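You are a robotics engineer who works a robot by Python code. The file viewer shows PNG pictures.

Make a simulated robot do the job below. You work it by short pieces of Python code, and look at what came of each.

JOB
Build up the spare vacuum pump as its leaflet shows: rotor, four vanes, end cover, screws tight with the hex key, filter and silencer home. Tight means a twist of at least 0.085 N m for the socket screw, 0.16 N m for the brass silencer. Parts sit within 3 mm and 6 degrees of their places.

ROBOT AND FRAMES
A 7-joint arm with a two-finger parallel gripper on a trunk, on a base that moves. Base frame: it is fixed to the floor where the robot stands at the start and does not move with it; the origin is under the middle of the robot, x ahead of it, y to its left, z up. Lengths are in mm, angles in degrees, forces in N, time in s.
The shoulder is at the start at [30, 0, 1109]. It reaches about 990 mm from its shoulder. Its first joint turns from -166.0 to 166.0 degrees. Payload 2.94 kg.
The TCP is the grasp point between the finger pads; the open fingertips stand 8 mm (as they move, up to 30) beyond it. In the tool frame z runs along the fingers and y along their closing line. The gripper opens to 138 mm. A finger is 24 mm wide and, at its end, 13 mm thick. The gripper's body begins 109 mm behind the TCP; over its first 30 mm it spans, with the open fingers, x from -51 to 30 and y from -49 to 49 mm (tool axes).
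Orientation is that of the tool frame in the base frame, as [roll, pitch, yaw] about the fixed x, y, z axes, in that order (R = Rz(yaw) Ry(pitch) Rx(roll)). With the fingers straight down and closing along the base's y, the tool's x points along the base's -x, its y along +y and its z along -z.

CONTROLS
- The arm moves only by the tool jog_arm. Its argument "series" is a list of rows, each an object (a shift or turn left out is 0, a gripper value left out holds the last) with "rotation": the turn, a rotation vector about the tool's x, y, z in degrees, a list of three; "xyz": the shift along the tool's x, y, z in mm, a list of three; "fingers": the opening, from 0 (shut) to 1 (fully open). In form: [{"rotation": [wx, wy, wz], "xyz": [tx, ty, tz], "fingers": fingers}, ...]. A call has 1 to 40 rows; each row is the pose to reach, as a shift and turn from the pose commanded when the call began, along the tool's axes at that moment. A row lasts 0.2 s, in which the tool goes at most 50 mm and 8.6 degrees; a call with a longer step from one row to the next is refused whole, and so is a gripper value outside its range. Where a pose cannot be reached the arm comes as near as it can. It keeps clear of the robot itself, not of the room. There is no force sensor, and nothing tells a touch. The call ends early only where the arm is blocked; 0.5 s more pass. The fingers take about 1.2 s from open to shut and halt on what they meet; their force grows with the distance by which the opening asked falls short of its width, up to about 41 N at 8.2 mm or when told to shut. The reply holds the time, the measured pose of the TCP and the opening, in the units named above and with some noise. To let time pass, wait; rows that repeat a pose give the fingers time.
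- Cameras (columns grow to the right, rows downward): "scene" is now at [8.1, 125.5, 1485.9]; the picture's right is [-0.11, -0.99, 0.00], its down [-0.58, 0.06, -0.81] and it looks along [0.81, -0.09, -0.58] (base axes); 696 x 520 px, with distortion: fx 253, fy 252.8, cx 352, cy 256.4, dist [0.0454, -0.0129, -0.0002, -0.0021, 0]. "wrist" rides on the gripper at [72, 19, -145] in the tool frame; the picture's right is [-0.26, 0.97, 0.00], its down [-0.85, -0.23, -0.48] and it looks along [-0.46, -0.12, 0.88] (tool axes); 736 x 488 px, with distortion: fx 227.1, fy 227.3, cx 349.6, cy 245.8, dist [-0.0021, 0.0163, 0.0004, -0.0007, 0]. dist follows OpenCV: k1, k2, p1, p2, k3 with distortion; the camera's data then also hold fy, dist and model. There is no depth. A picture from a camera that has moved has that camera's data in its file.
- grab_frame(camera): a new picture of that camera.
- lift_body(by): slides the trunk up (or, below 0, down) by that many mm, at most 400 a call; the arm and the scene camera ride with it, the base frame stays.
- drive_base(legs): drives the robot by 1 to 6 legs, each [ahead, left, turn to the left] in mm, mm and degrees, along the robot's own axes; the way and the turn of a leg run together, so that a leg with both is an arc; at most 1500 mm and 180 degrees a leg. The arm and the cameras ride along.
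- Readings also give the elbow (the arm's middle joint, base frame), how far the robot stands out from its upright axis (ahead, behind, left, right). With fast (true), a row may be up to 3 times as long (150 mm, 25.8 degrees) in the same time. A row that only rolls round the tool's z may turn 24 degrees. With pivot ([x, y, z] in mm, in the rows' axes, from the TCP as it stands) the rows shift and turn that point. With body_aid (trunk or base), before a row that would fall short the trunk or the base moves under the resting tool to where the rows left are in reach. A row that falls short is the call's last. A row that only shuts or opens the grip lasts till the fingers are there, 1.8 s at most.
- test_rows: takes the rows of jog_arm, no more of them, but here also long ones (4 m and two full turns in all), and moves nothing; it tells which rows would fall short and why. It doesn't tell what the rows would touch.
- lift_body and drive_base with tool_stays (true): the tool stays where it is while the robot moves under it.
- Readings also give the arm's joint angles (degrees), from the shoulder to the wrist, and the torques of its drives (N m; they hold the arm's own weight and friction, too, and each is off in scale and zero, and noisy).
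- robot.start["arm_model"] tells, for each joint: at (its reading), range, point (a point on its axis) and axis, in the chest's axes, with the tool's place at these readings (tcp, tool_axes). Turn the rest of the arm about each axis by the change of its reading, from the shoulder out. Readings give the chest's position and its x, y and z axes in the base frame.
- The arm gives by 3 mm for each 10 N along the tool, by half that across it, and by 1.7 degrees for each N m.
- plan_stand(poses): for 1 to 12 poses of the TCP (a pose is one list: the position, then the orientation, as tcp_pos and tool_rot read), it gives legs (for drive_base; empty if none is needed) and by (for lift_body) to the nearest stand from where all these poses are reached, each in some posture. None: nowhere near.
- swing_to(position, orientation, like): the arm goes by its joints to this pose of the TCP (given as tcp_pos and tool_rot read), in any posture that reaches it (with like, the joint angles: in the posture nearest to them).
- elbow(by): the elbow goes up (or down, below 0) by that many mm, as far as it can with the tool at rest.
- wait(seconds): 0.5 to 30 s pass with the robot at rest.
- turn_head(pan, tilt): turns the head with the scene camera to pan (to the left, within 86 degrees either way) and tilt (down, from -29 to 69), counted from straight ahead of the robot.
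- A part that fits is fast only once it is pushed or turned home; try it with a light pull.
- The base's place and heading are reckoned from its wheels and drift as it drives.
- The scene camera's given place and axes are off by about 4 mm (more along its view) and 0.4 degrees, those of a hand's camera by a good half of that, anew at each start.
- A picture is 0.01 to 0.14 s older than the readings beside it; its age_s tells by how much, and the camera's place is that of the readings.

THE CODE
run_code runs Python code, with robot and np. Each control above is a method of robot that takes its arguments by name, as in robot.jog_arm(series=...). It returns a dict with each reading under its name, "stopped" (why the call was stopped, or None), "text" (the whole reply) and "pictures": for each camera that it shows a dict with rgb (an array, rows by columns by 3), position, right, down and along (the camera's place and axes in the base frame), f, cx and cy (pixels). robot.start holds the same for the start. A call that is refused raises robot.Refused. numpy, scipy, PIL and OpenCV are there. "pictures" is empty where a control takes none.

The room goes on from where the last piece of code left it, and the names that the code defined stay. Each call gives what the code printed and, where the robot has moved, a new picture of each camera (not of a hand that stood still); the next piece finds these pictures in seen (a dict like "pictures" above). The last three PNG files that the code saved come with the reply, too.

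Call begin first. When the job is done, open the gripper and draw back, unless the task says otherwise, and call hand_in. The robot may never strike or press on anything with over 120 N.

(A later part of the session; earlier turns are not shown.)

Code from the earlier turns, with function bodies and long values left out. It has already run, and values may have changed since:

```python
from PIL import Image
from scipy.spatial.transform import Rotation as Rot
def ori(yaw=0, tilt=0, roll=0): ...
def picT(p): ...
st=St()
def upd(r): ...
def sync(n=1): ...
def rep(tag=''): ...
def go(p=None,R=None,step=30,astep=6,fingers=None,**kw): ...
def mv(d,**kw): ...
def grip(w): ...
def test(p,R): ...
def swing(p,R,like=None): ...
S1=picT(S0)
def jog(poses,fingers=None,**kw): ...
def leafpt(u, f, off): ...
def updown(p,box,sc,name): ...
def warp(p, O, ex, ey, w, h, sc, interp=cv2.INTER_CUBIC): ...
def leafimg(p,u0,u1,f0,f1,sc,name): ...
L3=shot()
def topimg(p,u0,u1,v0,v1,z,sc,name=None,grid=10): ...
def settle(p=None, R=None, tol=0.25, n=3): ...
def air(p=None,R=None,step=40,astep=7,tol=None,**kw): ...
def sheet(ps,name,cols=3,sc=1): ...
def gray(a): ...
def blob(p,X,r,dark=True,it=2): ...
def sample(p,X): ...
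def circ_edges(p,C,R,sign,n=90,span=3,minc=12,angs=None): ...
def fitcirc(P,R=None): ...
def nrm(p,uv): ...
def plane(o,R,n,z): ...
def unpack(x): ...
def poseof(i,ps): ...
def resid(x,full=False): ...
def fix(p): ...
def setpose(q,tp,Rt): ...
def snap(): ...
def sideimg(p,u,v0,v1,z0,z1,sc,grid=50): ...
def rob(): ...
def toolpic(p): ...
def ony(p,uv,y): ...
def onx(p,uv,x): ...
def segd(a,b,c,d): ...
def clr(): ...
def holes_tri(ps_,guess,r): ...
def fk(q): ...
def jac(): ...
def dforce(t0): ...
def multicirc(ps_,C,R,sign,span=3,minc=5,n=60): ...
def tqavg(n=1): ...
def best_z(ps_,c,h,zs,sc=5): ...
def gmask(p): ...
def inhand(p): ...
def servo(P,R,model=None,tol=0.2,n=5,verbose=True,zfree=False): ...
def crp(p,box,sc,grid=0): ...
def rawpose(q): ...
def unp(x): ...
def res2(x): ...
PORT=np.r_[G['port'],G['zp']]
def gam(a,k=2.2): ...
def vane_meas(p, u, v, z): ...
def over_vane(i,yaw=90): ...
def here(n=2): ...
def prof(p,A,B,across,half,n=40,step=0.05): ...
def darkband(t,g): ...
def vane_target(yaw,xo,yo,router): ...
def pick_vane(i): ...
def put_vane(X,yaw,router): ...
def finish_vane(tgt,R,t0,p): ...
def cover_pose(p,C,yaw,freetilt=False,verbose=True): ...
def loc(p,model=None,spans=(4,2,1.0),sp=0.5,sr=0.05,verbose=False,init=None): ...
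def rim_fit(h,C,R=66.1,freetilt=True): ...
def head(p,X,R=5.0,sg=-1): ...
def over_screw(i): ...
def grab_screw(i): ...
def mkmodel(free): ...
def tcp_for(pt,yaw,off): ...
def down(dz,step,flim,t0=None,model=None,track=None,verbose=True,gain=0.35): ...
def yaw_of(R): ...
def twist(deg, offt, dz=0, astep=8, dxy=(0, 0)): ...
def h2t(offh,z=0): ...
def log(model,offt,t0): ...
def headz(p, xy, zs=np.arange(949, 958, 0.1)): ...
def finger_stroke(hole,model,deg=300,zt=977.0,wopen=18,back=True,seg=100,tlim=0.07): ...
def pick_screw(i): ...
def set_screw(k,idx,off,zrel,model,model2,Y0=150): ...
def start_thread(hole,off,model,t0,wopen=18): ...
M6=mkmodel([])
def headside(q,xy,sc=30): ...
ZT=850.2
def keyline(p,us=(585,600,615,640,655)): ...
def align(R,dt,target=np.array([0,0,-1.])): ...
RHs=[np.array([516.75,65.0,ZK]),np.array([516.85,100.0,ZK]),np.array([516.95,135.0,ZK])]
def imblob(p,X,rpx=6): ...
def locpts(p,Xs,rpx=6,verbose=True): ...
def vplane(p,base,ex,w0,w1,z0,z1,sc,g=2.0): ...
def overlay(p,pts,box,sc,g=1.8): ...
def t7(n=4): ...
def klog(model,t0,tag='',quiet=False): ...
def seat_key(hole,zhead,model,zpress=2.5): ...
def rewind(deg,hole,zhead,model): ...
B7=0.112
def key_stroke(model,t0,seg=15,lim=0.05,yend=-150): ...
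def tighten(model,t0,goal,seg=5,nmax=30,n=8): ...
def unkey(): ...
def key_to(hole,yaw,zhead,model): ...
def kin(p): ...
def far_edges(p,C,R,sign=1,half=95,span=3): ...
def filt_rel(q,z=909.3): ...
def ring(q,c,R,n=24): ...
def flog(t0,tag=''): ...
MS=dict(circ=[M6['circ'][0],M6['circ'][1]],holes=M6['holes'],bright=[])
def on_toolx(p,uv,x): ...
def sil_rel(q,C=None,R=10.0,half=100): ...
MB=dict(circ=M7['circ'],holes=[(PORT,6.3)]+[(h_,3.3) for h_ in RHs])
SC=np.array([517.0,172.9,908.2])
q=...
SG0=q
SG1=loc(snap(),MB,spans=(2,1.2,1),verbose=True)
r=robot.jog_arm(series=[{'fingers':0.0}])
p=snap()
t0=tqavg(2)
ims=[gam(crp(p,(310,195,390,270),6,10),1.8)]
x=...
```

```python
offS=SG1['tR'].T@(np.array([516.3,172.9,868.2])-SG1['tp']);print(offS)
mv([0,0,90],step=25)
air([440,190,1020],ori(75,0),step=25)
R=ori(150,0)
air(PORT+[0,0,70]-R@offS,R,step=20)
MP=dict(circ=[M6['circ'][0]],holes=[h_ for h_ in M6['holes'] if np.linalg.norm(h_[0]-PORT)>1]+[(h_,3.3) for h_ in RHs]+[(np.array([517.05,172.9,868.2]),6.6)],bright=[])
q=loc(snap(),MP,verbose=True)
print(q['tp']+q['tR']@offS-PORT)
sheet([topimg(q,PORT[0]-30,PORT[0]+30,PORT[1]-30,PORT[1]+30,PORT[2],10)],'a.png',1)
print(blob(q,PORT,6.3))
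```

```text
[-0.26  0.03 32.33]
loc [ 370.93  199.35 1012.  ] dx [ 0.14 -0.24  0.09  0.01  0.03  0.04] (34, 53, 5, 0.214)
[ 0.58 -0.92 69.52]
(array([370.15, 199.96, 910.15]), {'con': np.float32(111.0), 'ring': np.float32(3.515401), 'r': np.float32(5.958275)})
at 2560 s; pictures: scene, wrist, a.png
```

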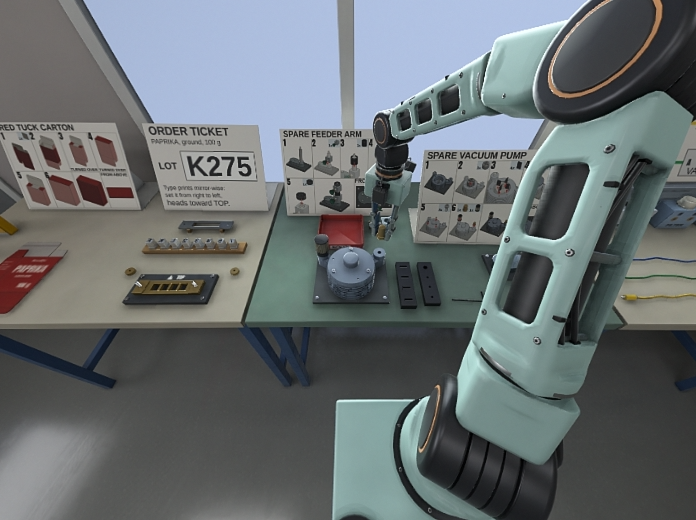

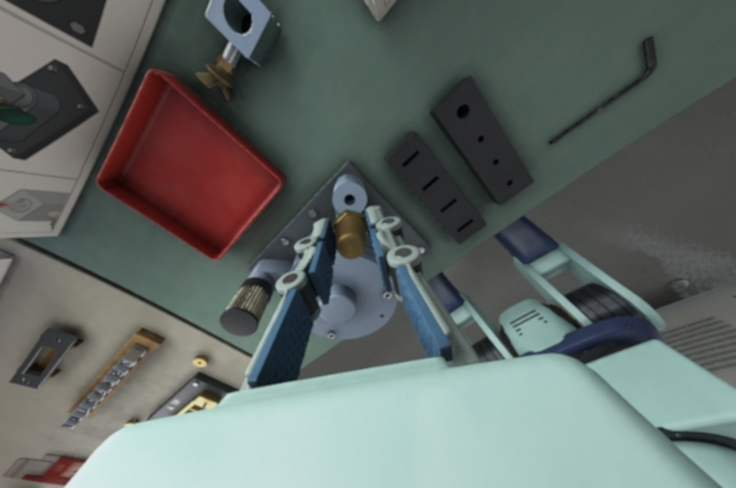

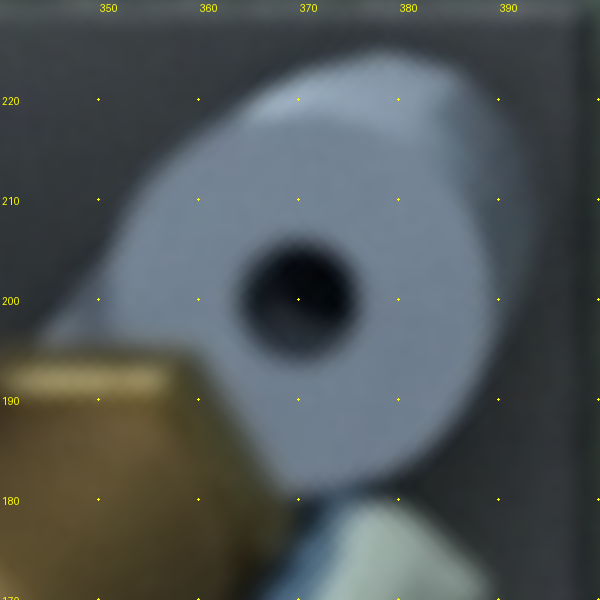

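```python
def slog(t0,tag='',quiet=False):
    q=loc(snap(),MP,spans=(2,1.2,1));q['tip']=q['tp']+q['tR']@offS-PORT;q['F']=dforce(t0)
    if not quiet: print(tag,'yaw %.1f'%yaw_of(q['tR']),'rel',q['tip'],'cmd %.1f'%((st.p+st.R@offS-PORT)[2]),'F',q['F'],'tilt',np.degrees(q['tR'][:2,2]),'w',st.w,'t7 %.2f'%st.tq[6],q['fit'][:3])
    return q
er=Rot.from_matrix(R@q['tR'].T).as_rotvec();e=-(q['tp']+q['tR']@offS-PORT)
go(st.p+[e[0]*0.8,e[1]*0.8,e[2]+26],Rot.from_rotvec(er*0.7).as_matrix()@st.R,step=12)
t0=tqavg(3);q=slog(t0)
for dz_,gn in [(4,0.8),(2.5,0.6),(1.5,0.4)]+[(1.3,0.35)]*14:
    e=-q['tip']*(gn if np.linalg.norm(q['F'][:2])<2 else 0);mv([e[0],e[1],-dz_],step=3);q=slog(t0)
    if q['F'][2]>3.5: break
```

```text
yaw 150.0 rel [-1.07 -0.16 26.61] cmd 26.5 F [ 0.16  0.11 -0.25] tilt [-0.1   0.32] w 28.7 t7 0.11 (36, 51, 5)
 yaw 150.0 rel [-0.23  0.41 21.56] cmd 22.5 F [-0.14 -0.41 -0.18] tilt [-0.16  0.31] w 28.7 t7 0.13 (40, 48, 5)
 yaw 150.0 rel [-0.21  0.52 19.43] cmd 20.0 F [-0.    0.17 -0.4 ] tilt [-0.19  0.3 ] w 28.7 t7 0.10 (36, 49, 5)
 yaw 150.1 rel [-0.34  0.37 16.93] cmd 18.5 F [-0.18  0.55 -1.19] tilt [-0.14  0.27] w 28.7 t7 0.09 (42, 45, 5)
 yaw 150.1 rel [-0.33  0.32 15.61] cmd 17.2 F [-0.12  0.3  -0.42] tilt [-0.16  0.29] w 28.7 t7 0.10 (38, 46, 5)
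 yaw 150.1 rel [-0.3   0.47 14.47] cmd 15.9 F [ 0.01  0.55 -1.17] tilt [-0.17  0.27] w 28.7 t7 0.14 (40, 47, 5)
 yaw 150.1 rel [ 0.68 -0.58 13.08] cmd 14.6 F [ 0.2  -0.   -0.06] tilt [-0.14  0.31] w 28.7 t7 0.11 (38, 44, 5)
 yaw 150.1 rel [-0.45 -0.43 12.52] cmd 13.3 F [-0.05  0.25 -0.73] tilt [-0.17  0.27] w 28.7 t7 0.09 (38, 45, 5)
 yaw 150.0 rel [ 0.69  0.65 11.05] cmd 12.0 F [-0.26  0.1  -0.  ] tilt [-0.17  0.34] w 28.7 t7 0.09 (38, 43, 5)
 yaw 150.1 rel [-0.41 -0.36  9.72] cmd 10.7 F [-0.3   0.51 -0.84] tilt [-0.17  0.3 ] w 28.7 t7 0.09 (39, 43, 5)
 yaw 150.0 rel [ 0.1  -0.2   7.47] cmd 9.4 F [-1.2   1.01 -2.53] tilt [-0.15  0.3 ] w 28.7 t7 0.18 (36, 43, 4)
 yaw 150.0 rel [ 0.09 -0.19  7.47] cmd 8.1 F [-0.7   0.13 -0.04] tilt [-0.13  0.3 ] w 28.7 t7 0.11 (38, 42, 4)
 yaw 150.0 rel [ 0.08 -0.19  7.43] cmd 6.8 F [-0.22  0.05  2.07] tilt [-0.1   0.35] w 28.7 t7 0.13 (35, 41, 4)
 yaw 150.0 rel [ 0.11 -0.12  7.51] cmd 5.5 F [ 0.08 -0.51  5.7 ] tilt [-0.1   0.37] w 28.7 t7 0.13 (34, 38, 4)
at 2575 s; pictures: scene, wrist
```

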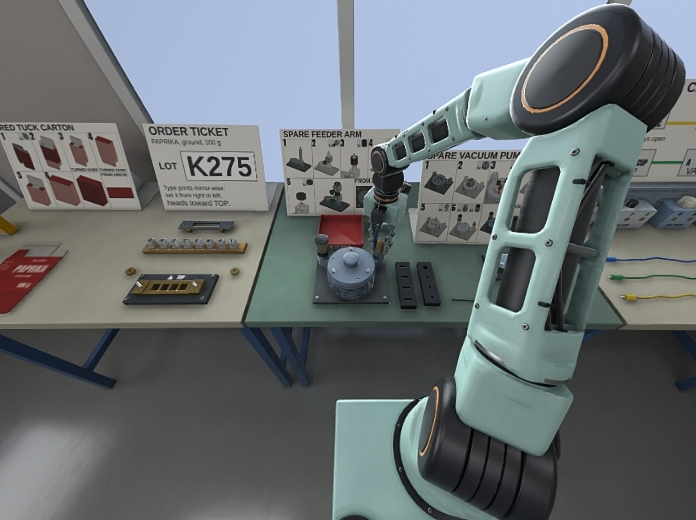

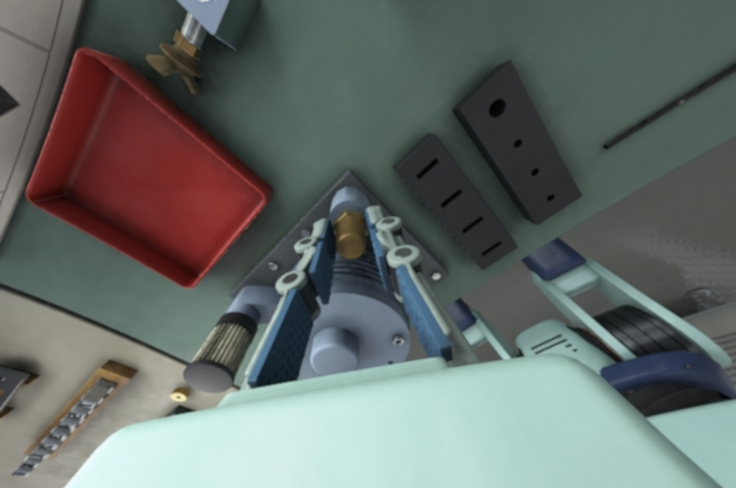

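```python
offSa=offS.copy()
for i in range(6):
    twist(-50,offSa,dz=-50/360*1.5);q=slog(t0)
    if abs(st.tq[6]-B7)>0.15: print('torque',t7(8)-B7);break
```

```text
yaw 99.9 rel [-0.02 -0.5   7.01] cmd 5.3 F [-0.77 -2.04  6.09] tilt [0.18 0.24] w 28.7 t7 0.11 (52, 57, 1)
 yaw 49.9 rel [-0.05 -0.21  6.99] cmd 5.1 F [-1.99 -0.41  4.47] tilt [0.23 0.11] w 28.7 t7 0.13 (78, 87, 4)
 yaw -0.1 rel [-0.15  0.05  6.67] cmd 4.9 F [-2.61 -0.38  4.86] tilt [0.16 0.2 ] w 28.7 t7 0.12 (63, 66, 5)
 yaw -49.8 rel [ 0.01 -0.19  6.46] cmd 4.6 F [-3.08  2.13  0.36] tilt [0.1  0.16] w 28.7 t7 0.15 (52, 61, 3)
 yaw -100.1 rel [-0.04  0.38  6.44] cmd 4.4 F [-6.66  0.01  2.08] tilt [-0.12  0.02] w 28.7 t7 0.12 (78, 86, 5)
 yaw -150.1 rel [0.27 0.2  6.15] cmd 4.2 F [-4.78  0.74  2.29] tilt [-0.15  0.26] w 28.7 t7 0.13 (50, 61, 4)
at 2589 s; pictures: scene, wrist
```

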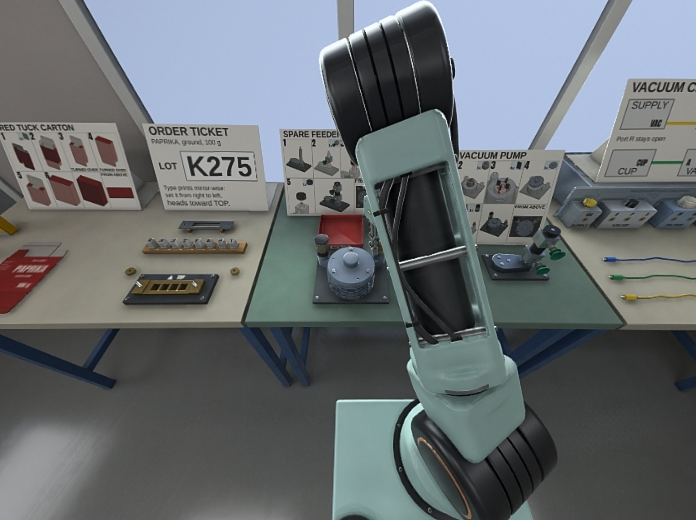

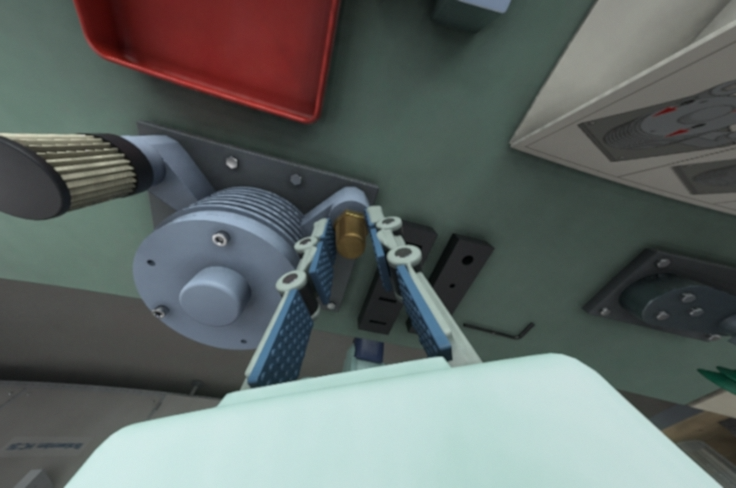

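```python
z0=q['tip'][2];F0=q['F'][2];dz=0
for d in (2.0,1.3,1.2,1.2):
    mv([0,0,d]);dz+=d;q=slog(t0,'pull')
    if q['F'][2]<F0-9 or q['tip'][2]>z0+1.0: break
ok=q['tip'][2]<z0+0.6;print('holds',ok)
mv([0,0,-(dz-2.0)]);q=slog(t0)
```

```text
pull yaw -150.1 rel [0.28 0.19 6.16] cmd 6.2 F [-4.95  0.55 -0.06] tilt [-0.15  0.26] w 28.7 t7 0.17 (52, 60, 4)
pull yaw -150.1 rel [0.23 0.15 6.08] cmd 7.5 F [-4.26  0.22 -4.18] tilt [-0.12  0.21] w 28.7 t7 0.13 (53, 61, 4)
pull yaw -150.0 rel [0.22 0.16 6.12] cmd 8.7 F [-4.2   0.75 -7.8 ] tilt [-0.12  0.2 ] w 28.7 t7 0.16 (49, 63, 4)
holds True
 yaw -150.1 rel [0.24 0.18 6.08] cmd 6.2 F [-4.51  0.57 -1.58] tilt [-0.12  0.21] w 28.7 t7 0.15 (47, 60, 4)
at 2593 s; pictures: scene, wrist
```

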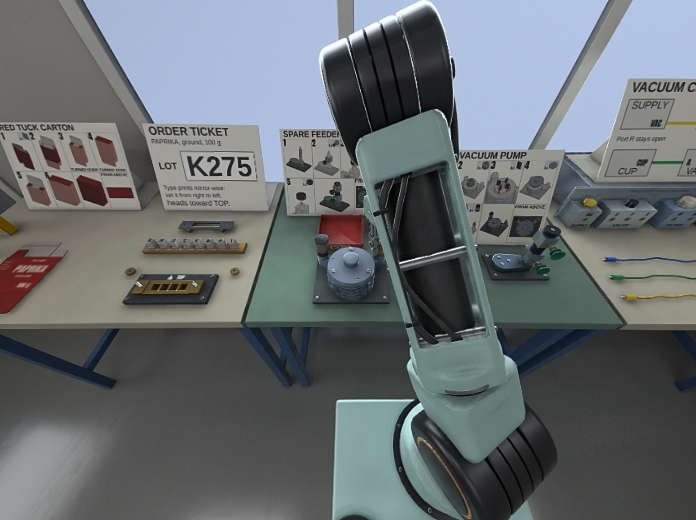

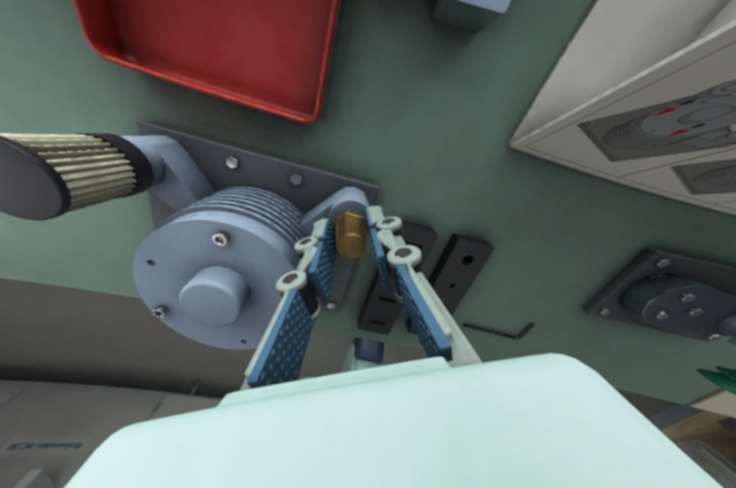

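```python
hS=6.12
def regrip(deg):
    global offS
    grip(38);mv([0,0,16],step=6);twist(deg,[0,0,0])
    q=loc(snap(),MP);tg=PORT+[0.05,-0.1,hS+32.4]
    er=Rot.from_matrix(ori(round(yaw_of(st.R)),0)@q['tR'].T).as_rotvec()
    go(st.p+(tg-q['tp'])*[0.8,0.8,1],Rot.from_rotvec(er*0.5).as_matrix()@st.R,step=5)
    for i in range(4):
        q=loc(snap(),MP,spans=(2,1.2,1));e=tg-q['tp']
        if np.linalg.norm(e[:2])<0.65 and abs(e[2])<0.9: break
        mv(e*0.55,step=3)
    t0=tqavg(3);grip(0);q=loc(snap(),MP,spans=(2,1.2,1))
    offS=q['tR'].T@(PORT+[0.05,-0.1,hS]-q['tp']);print('gripped: off',offS,'w',st.w,'F',dforce(t0));offS[1]=0
    return t0
def sil_stroke(t0,seg=50,lim=0.06,yend=-150):
    global hS
    hit=False;out=[]
    while yaw_of(st.R)-seg>=yend-1:
        twist(-seg,offS,dz=-seg/360*1.5);hS-=seg/360*1.5;d=t7(2)-B7
        if abs(d)>lim*0.8: d=t7(8)-B7
        out.append(round(d,2))
        if abs(d)>lim: hit=True;break
    print(np.array(out));q=slog(t0,'end');print('hS by count %.2f'%hS);return hit,q
for k in range(2):
    t0=regrip(300);hit,q=sil_stroke(t0)
    if hit: break
```

```text
gripped: off [-0.66 -0.04 32.94] w 28.9 F [-0.28  0.11  0.31]
[0.02 0.03 0.03 0.03 0.01 0.04]
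end yaw -150.2 rel [0.31 0.12 4.8 ] cmd 5.7 F [-0.64  0.7  -1.79] tilt [0.25 0.29] w 28.9 t7 0.15 (49, 63, 4)
hS by count 4.87
gripped: off [-0.28 -0.06 31.62] w 28.8 F [ 1.77 -1.64  0.45]
[-0.04  0.02  0.02  0.04  0.03  0.04]
end yaw -150.3 rel [0.3  0.11 3.45] cmd 5.1 F [-1.16  0.84 -8.09] tilt [ 0.14 -0.12] w 28.8 t7 0.11 (47, 63, 4)
hS by count 3.62
at 2663 s; pictures: scene, wrist
```

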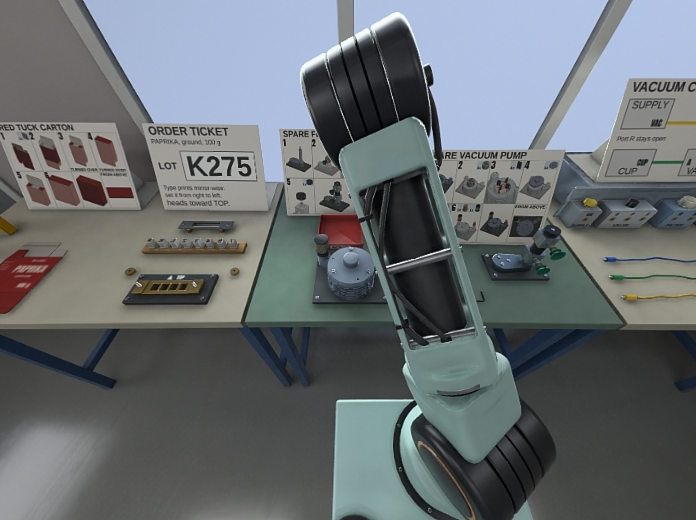

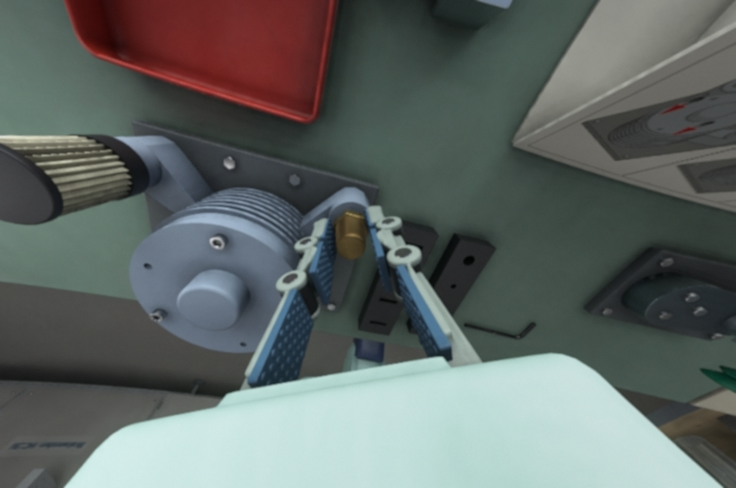

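```python
hS=3.55
t0=regrip(300);hit,q=sil_stroke(t0,seg=50)
if not hit:
    t0=regrip(300);hit,q=sil_stroke(t0,seg=25,lim=0.07)
print(hit)
```

```text
gripped: off [ 0.12 -0.05 32.68] w 28.6 F [ 1.3  -0.55 -0.13]
[ 0.05  0.05  0.01  0.04  0.03 -0.03]
end yaw -150.2 rel [0.25 0.03 1.99] cmd 3.7 F [-3.86  0.01 -2.7 ] tilt [0.14 0.01] w 28.6 t7 0.09 (48, 59, 4)
hS by count 2.30
gripped: off [ 0.05 -0.04 31.92] w 28.8 F [ 0.78 -1.25 -1.97]
[0.02 0.05 0.04 0.02 0.02 0.03 0.01 0.05 0.19]
end yaw -74.9 rel [ 0.02 -0.06  1.45] cmd 2.5 F [-0.23 -0.07 -2.94] tilt [0.31 0.32] w 28.8 t7 0.34 (54, 66, 2)
hS by count 1.36
True
at 2731 s; pictures: scene, wrist
```

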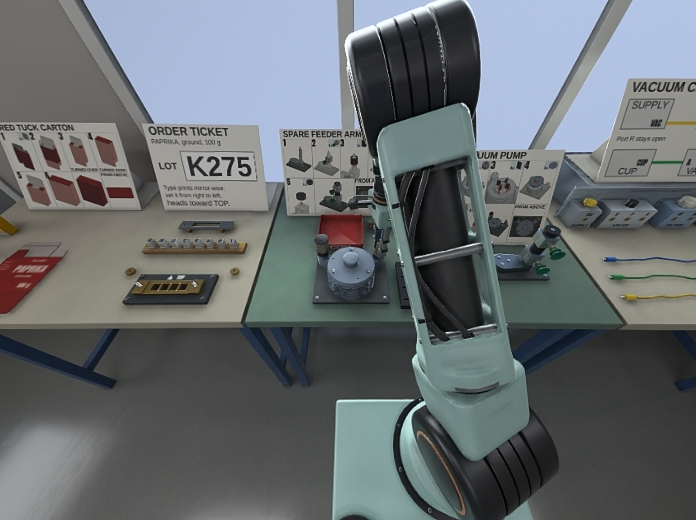

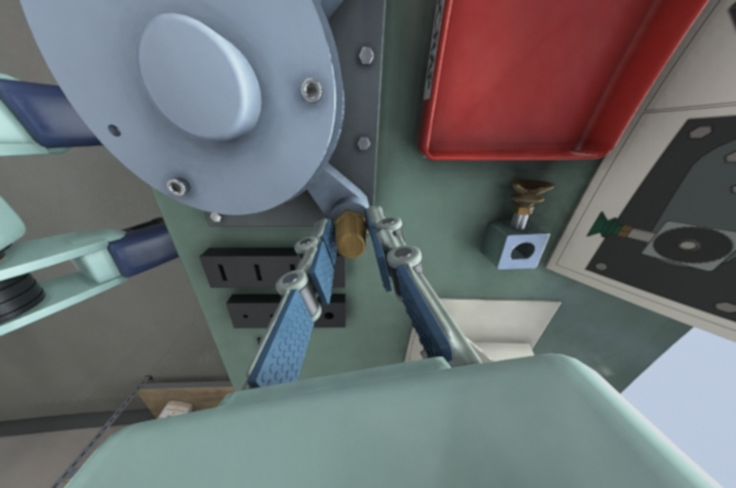

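```python
print(t7(16)-B7)
mv([0,0,-1.0]);q=slog(t0)
def hexview(q): return gam(crp(q,(320,195,385,265),7,10),1.6)
ims=[hexview(q)]
for i in range(8):
    twist(-4,offS);d=t7(10)-B7;q=slog(t0,'dT %.3f'%d)
    if d>0.30: break
ims.append(hexview(q));sheet(ims,'a.png',2)
```

```text
0.17550000000000004
 yaw -75.0 rel [-0.03 -0.02  1.36] cmd 1.5 F [-0.26 -0.36 -2.52] tilt [0.3  0.34] w 28.8 t7 0.28 (54, 66, 2)
dT 0.243 yaw -78.9 rel [-0.17  0.21  1.6 ] cmd 1.5 F [-0.85 -0.85 -2.26] tilt [0.02 0.38] w 28.8 t7 0.36 (52, 59, 3)
dT 0.276 yaw -82.9 rel [-0.05  0.2   1.46] cmd 1.5 F [-1.05  0.39 -3.38] tilt [0.25 0.39] w 28.8 t7 0.39 (50, 56, 2)
dT 0.300 yaw -86.7 rel [-0.05  0.14  1.33] cmd 1.5 F [-0.7  -1.98 -0.93] tilt [0.29 0.47] w 28.8 t7 0.39 (50, 56, 3)
at 2757 s; pictures: scene, wrist, a.png
```

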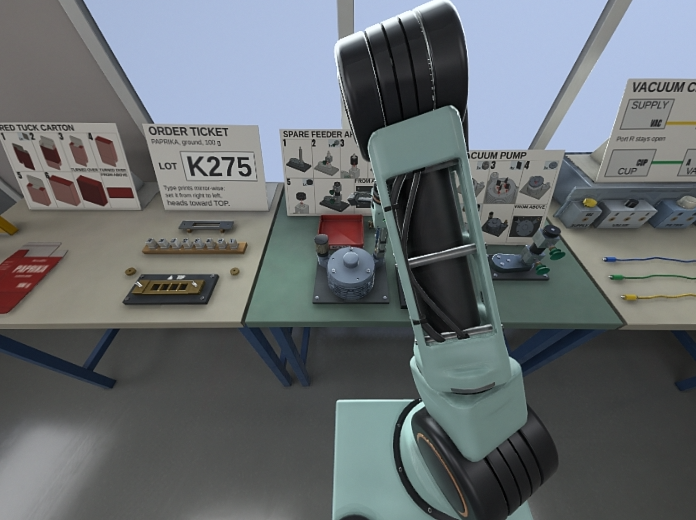

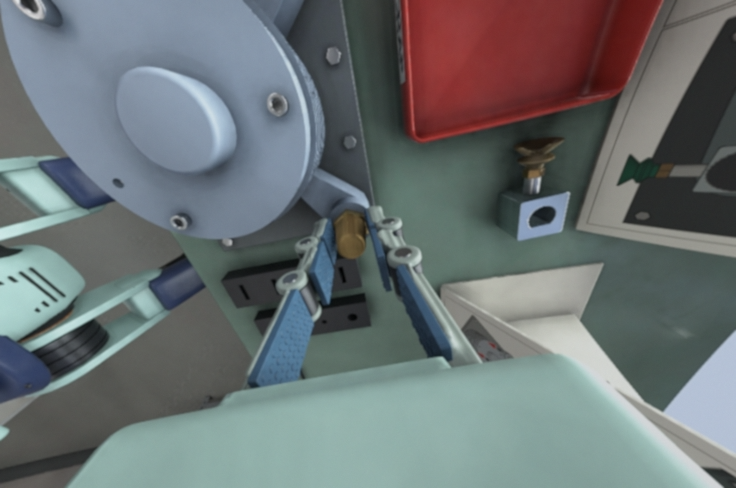

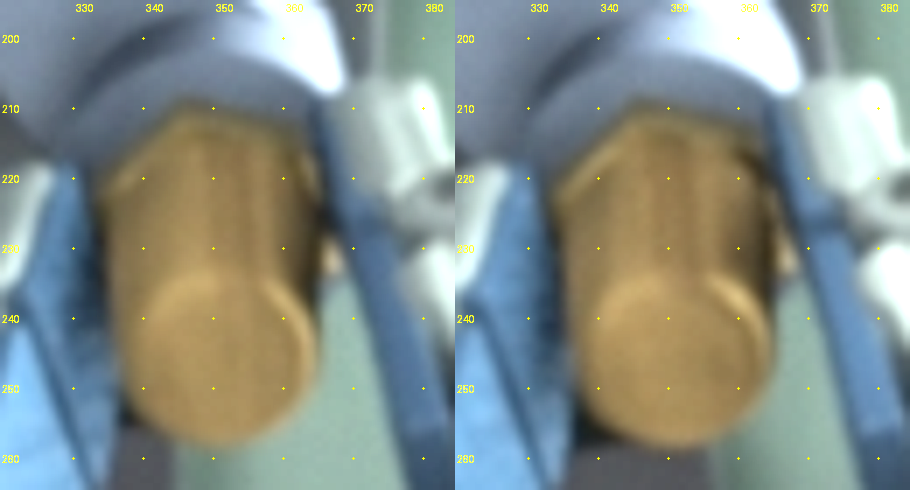

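```python
print(t7(16)-B7)
grip(38);print('free',t7(12)-B7)
mv([0,0,20],step=6);mv([0,0,60],step=20)
q=loc(snap(),MP,verbose=True);SF=[q]
air([430,160,1040],ori(0,0),step=25)
air([470,150,1040],ori(50,20),step=25)
Rv_=ori(60,62);Pv=np.array([450,150,975.])
test(Pv,Rv_)
```

```text
0.24424999999999997
free -0.0028333333333333266
loc [ 369.3   197.7  1025.24] dx [-0.65  0.02  0.28  0.    0.04  0.01] (83, 94, 4, 0.086)
every row is in reach
at 2780 s; pictures: scene, wrist
```

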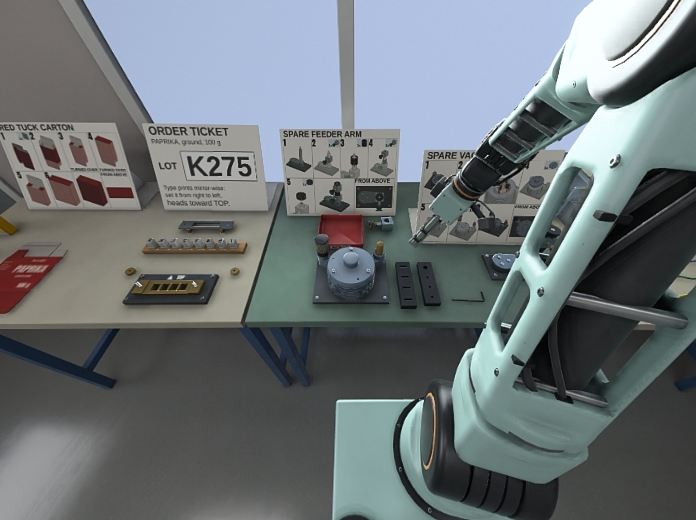

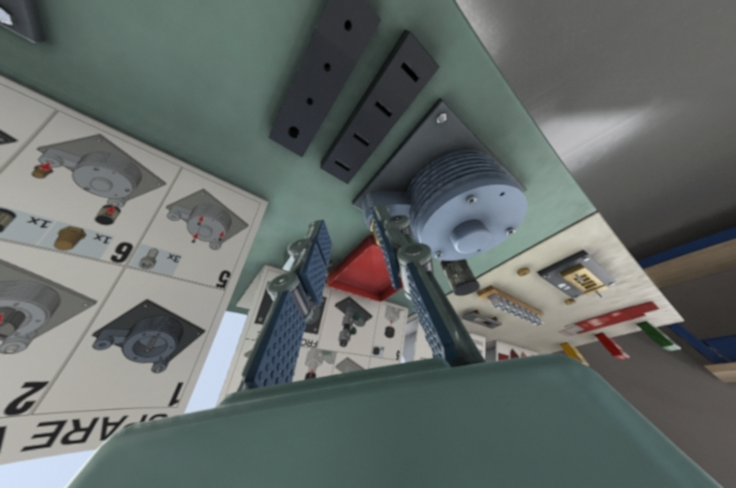

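```python
grip(60)
air(Pv+[10,0,0],Rv_,step=20,astep=6);rep()
Pv2=np.array([452,150,922.]);test(Pv2,Rv_)
air(Pv2,Rv_,step=12);rep()
p=snap();LV=[p];print(p['position'])
def side(x,C,w,z0,z1,sc,g=1.3,near=0):
    d=C-x['position'];d[2]=0;d/=np.linalg.norm(d);ex=np.array([d[1],-d[0],0])
    return vplane(x,C-d*near,ex,-w,w,z0,z1,sc,g)
sheet([side(p,PORT,30,890,960,12)],'a.png',1)
```

```text
cmd [460. 150. 975.] meas-cmd [-0.04  0.76 -2.3 ] rot [-0.38  0.1   0.02] w 59.5 q [  40.5   38.7    3.7  120.8   71.5   64.2 -156.3] stop None
every row is in reach
 cmd [452. 150. 922.] meas-cmd [ 0.41 -1.05  2.1 ] rot [-0.04  0.02  0.2 ] w 59.5 q [  41.    46.1    4.9  120.1   74.6   61.3 -163.7] stop None
[581.43  55.06 927.84]
at 2785 s; pictures: scene, wrist, a.png
```

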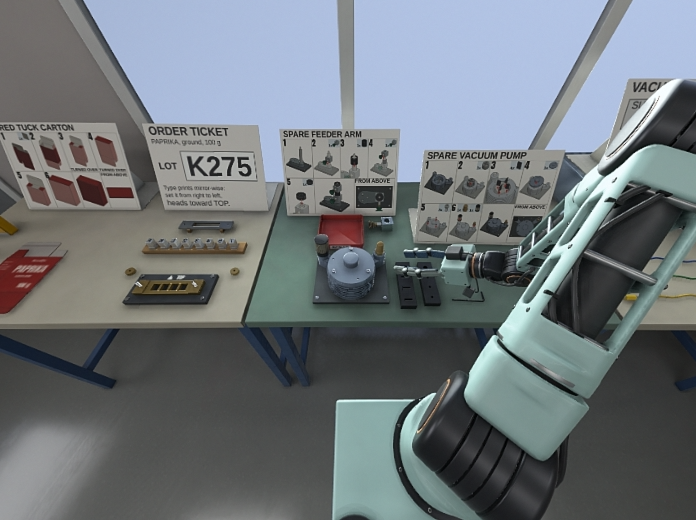

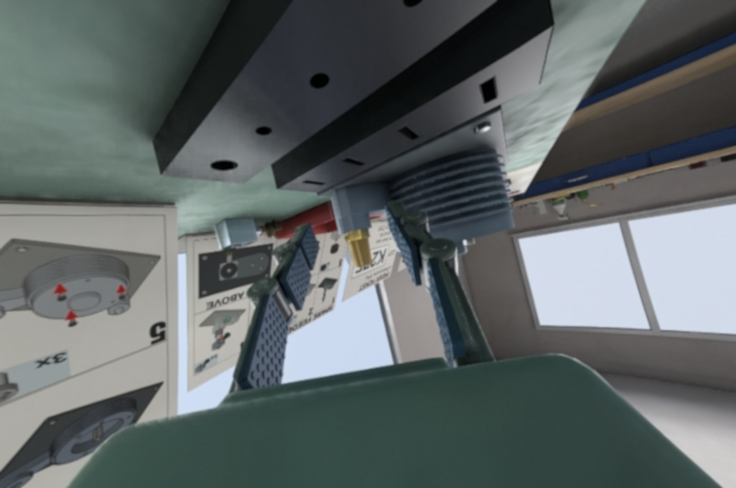

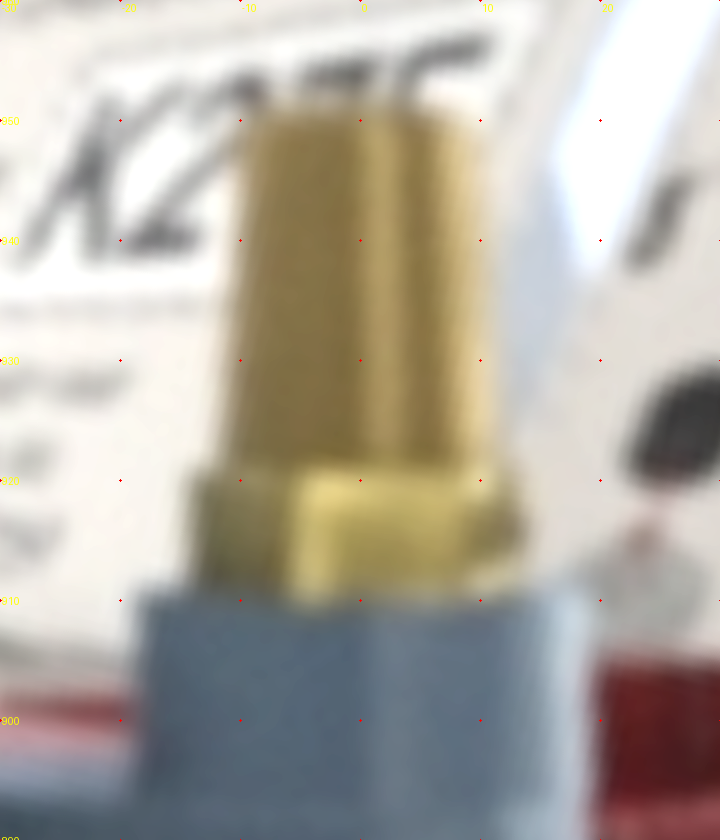

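```python
air([460,140,950],Rv_,step=12)
air([450,75,948],Rv_,step=15);rep()
p=snap();LV.append(p);print(p['position'])
sheet([side(p,np.array([282.4,125,945.]),110,860,985,7)],'a.png',1)
```

```text
cmd [450.  75. 948.] meas-cmd [ 0.19  1.18 -1.5 ] rot [ 0.07 -0.16 -0.05] w 59.5 q [  46.1   39.1    2.6  132.    71.7   62.9 -170. ] stop None
[578.76 -19.17 950.15]
at 2789 s; pictures: scene, wrist, a.png
```

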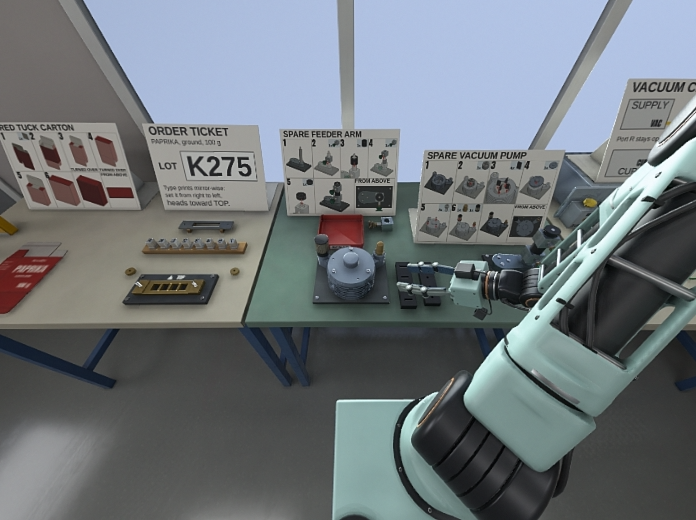

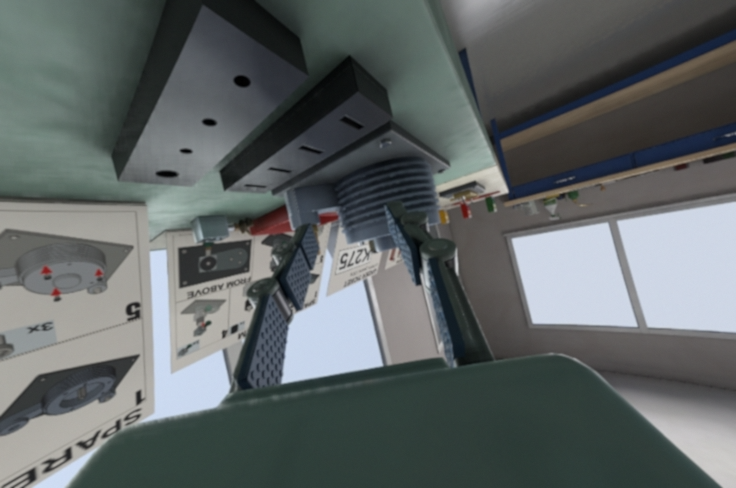

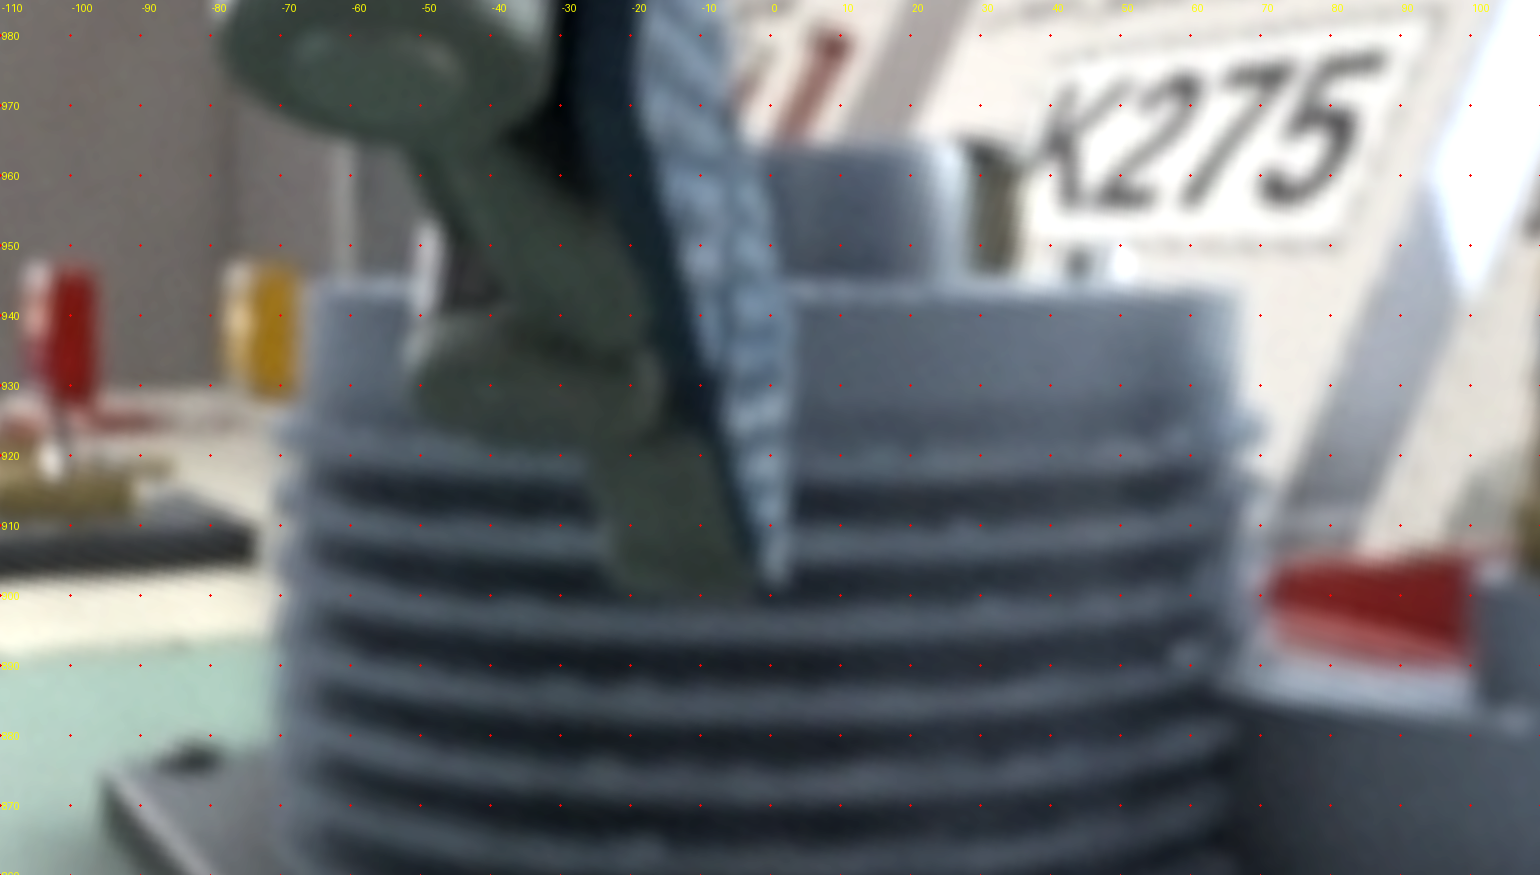

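```python
air([465,80,1020],Rv_,step=20)
air([440,100,1060],ori(40,15),step=25)
air([290,190,1080],ori(0,0),step=30)
pT=loc(snap(),MS,verbose=True)
air([170,110,1060],ori(-20,25),step=30)
air([165,110,1010],ori(-25,45),step=20)
pF=snap();print(pF['position'])
air([165,100,1080],ori(-10,15),step=25)
a=np.array(topimg(pT,150,420,20,250,948,3.2,grid=0))
b=side(pF,np.array([194.2,200.05,910]),34,875,990,736/115,1.3)
leafimg(L3,780,960,0.02,0.48,4,'b.png')
h=min(a.shape[0],b.shape[0]);Image.fromarray(np.hstack([a[:h],b[:h]])).save('a.png')
```

```text
loc [ 290.09  188.97 1080.45] dx [ 0.17  0.06  0.37  0.01 -0.01  0.01] (99, 111, 2, 0.111)
[  84.24  -18.41 1060.51]
at 2802 s; pictures: scene, wrist, b.png, a.png
```

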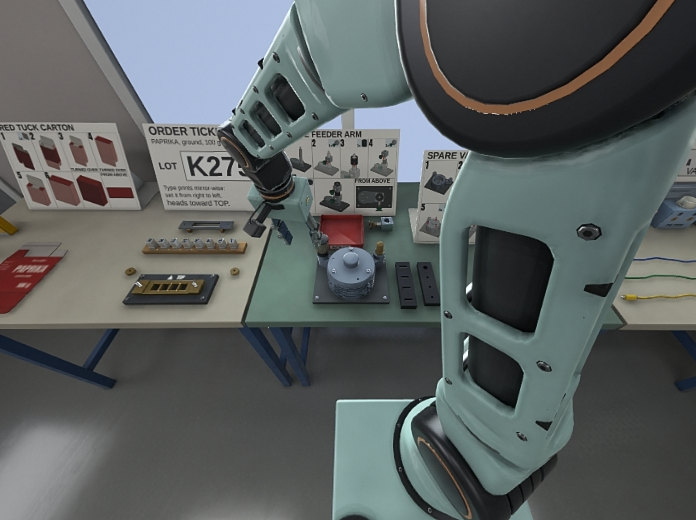

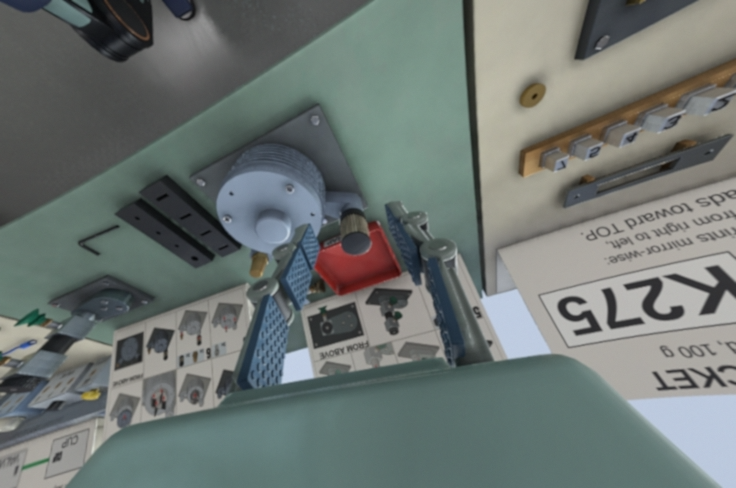

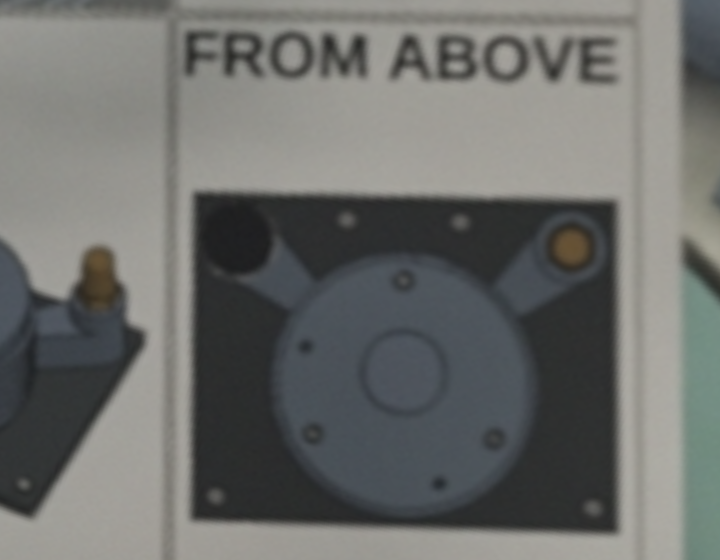

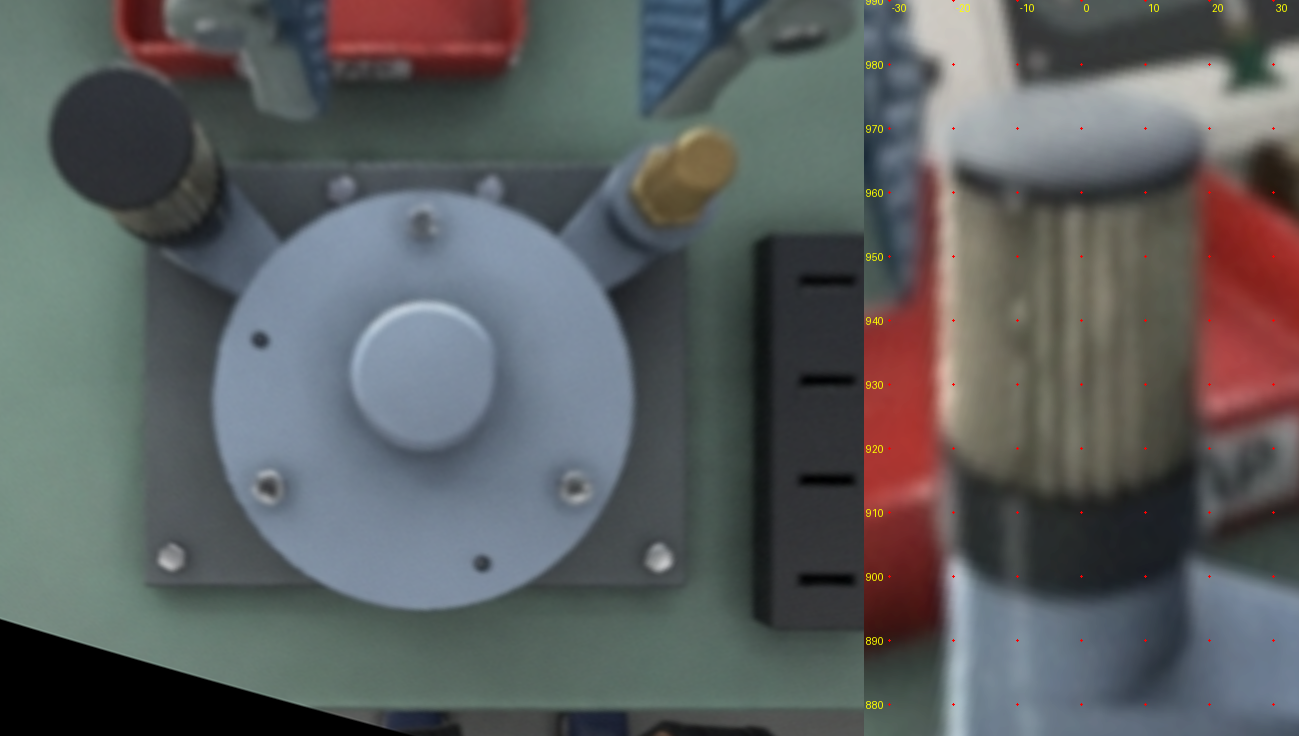

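```python
air([330,40,1160],ori(0,0),step=30)
grip(138)
air([560,-20,1200],ori(0,0),step=30);rep()
r=robot.grab_frame(camera='scene');Sn=r['pictures']['scene']
def full(x):
    y=dict(x)
    return y
for n in ['S0','S1','Sprev','S']:
    x=globals()[n];print(n,x['position'] if isinstance(x,dict) else type(x))
Se=picT(Sn) if True else Sn
print(Se['position'])
a=np.array(topimg(S1,-350,1150,-30,480,ZT,1.1,grid=0));b=np.array(topimg(Se,-350,1150,-30,480,ZT,1.1,grid=0))
Image.fromarray(np.vstack([a,b])).save('a.png')
```

```text
cmd [ 560.  -20. 1200.] meas-cmd [ 0.03 -0.24 -0.2 ] rot [-0.5  -0.1  -0.29] w 138.0 q [106.4  50.1 124.3 115.  -39.6  97.4  25.4] stop None
S0 [   8.1  125.5 1485.9]
S1 [-315.71 -185.23 1485.9 ]
Sprev [-315.71 -185.23 1485.9 ]
S [ 290.24 -327.26 1513.1 ]
[ 290.67 -327.25 1513.6 ]
at 2810 s; pictures: scene, wrist, a.png
```

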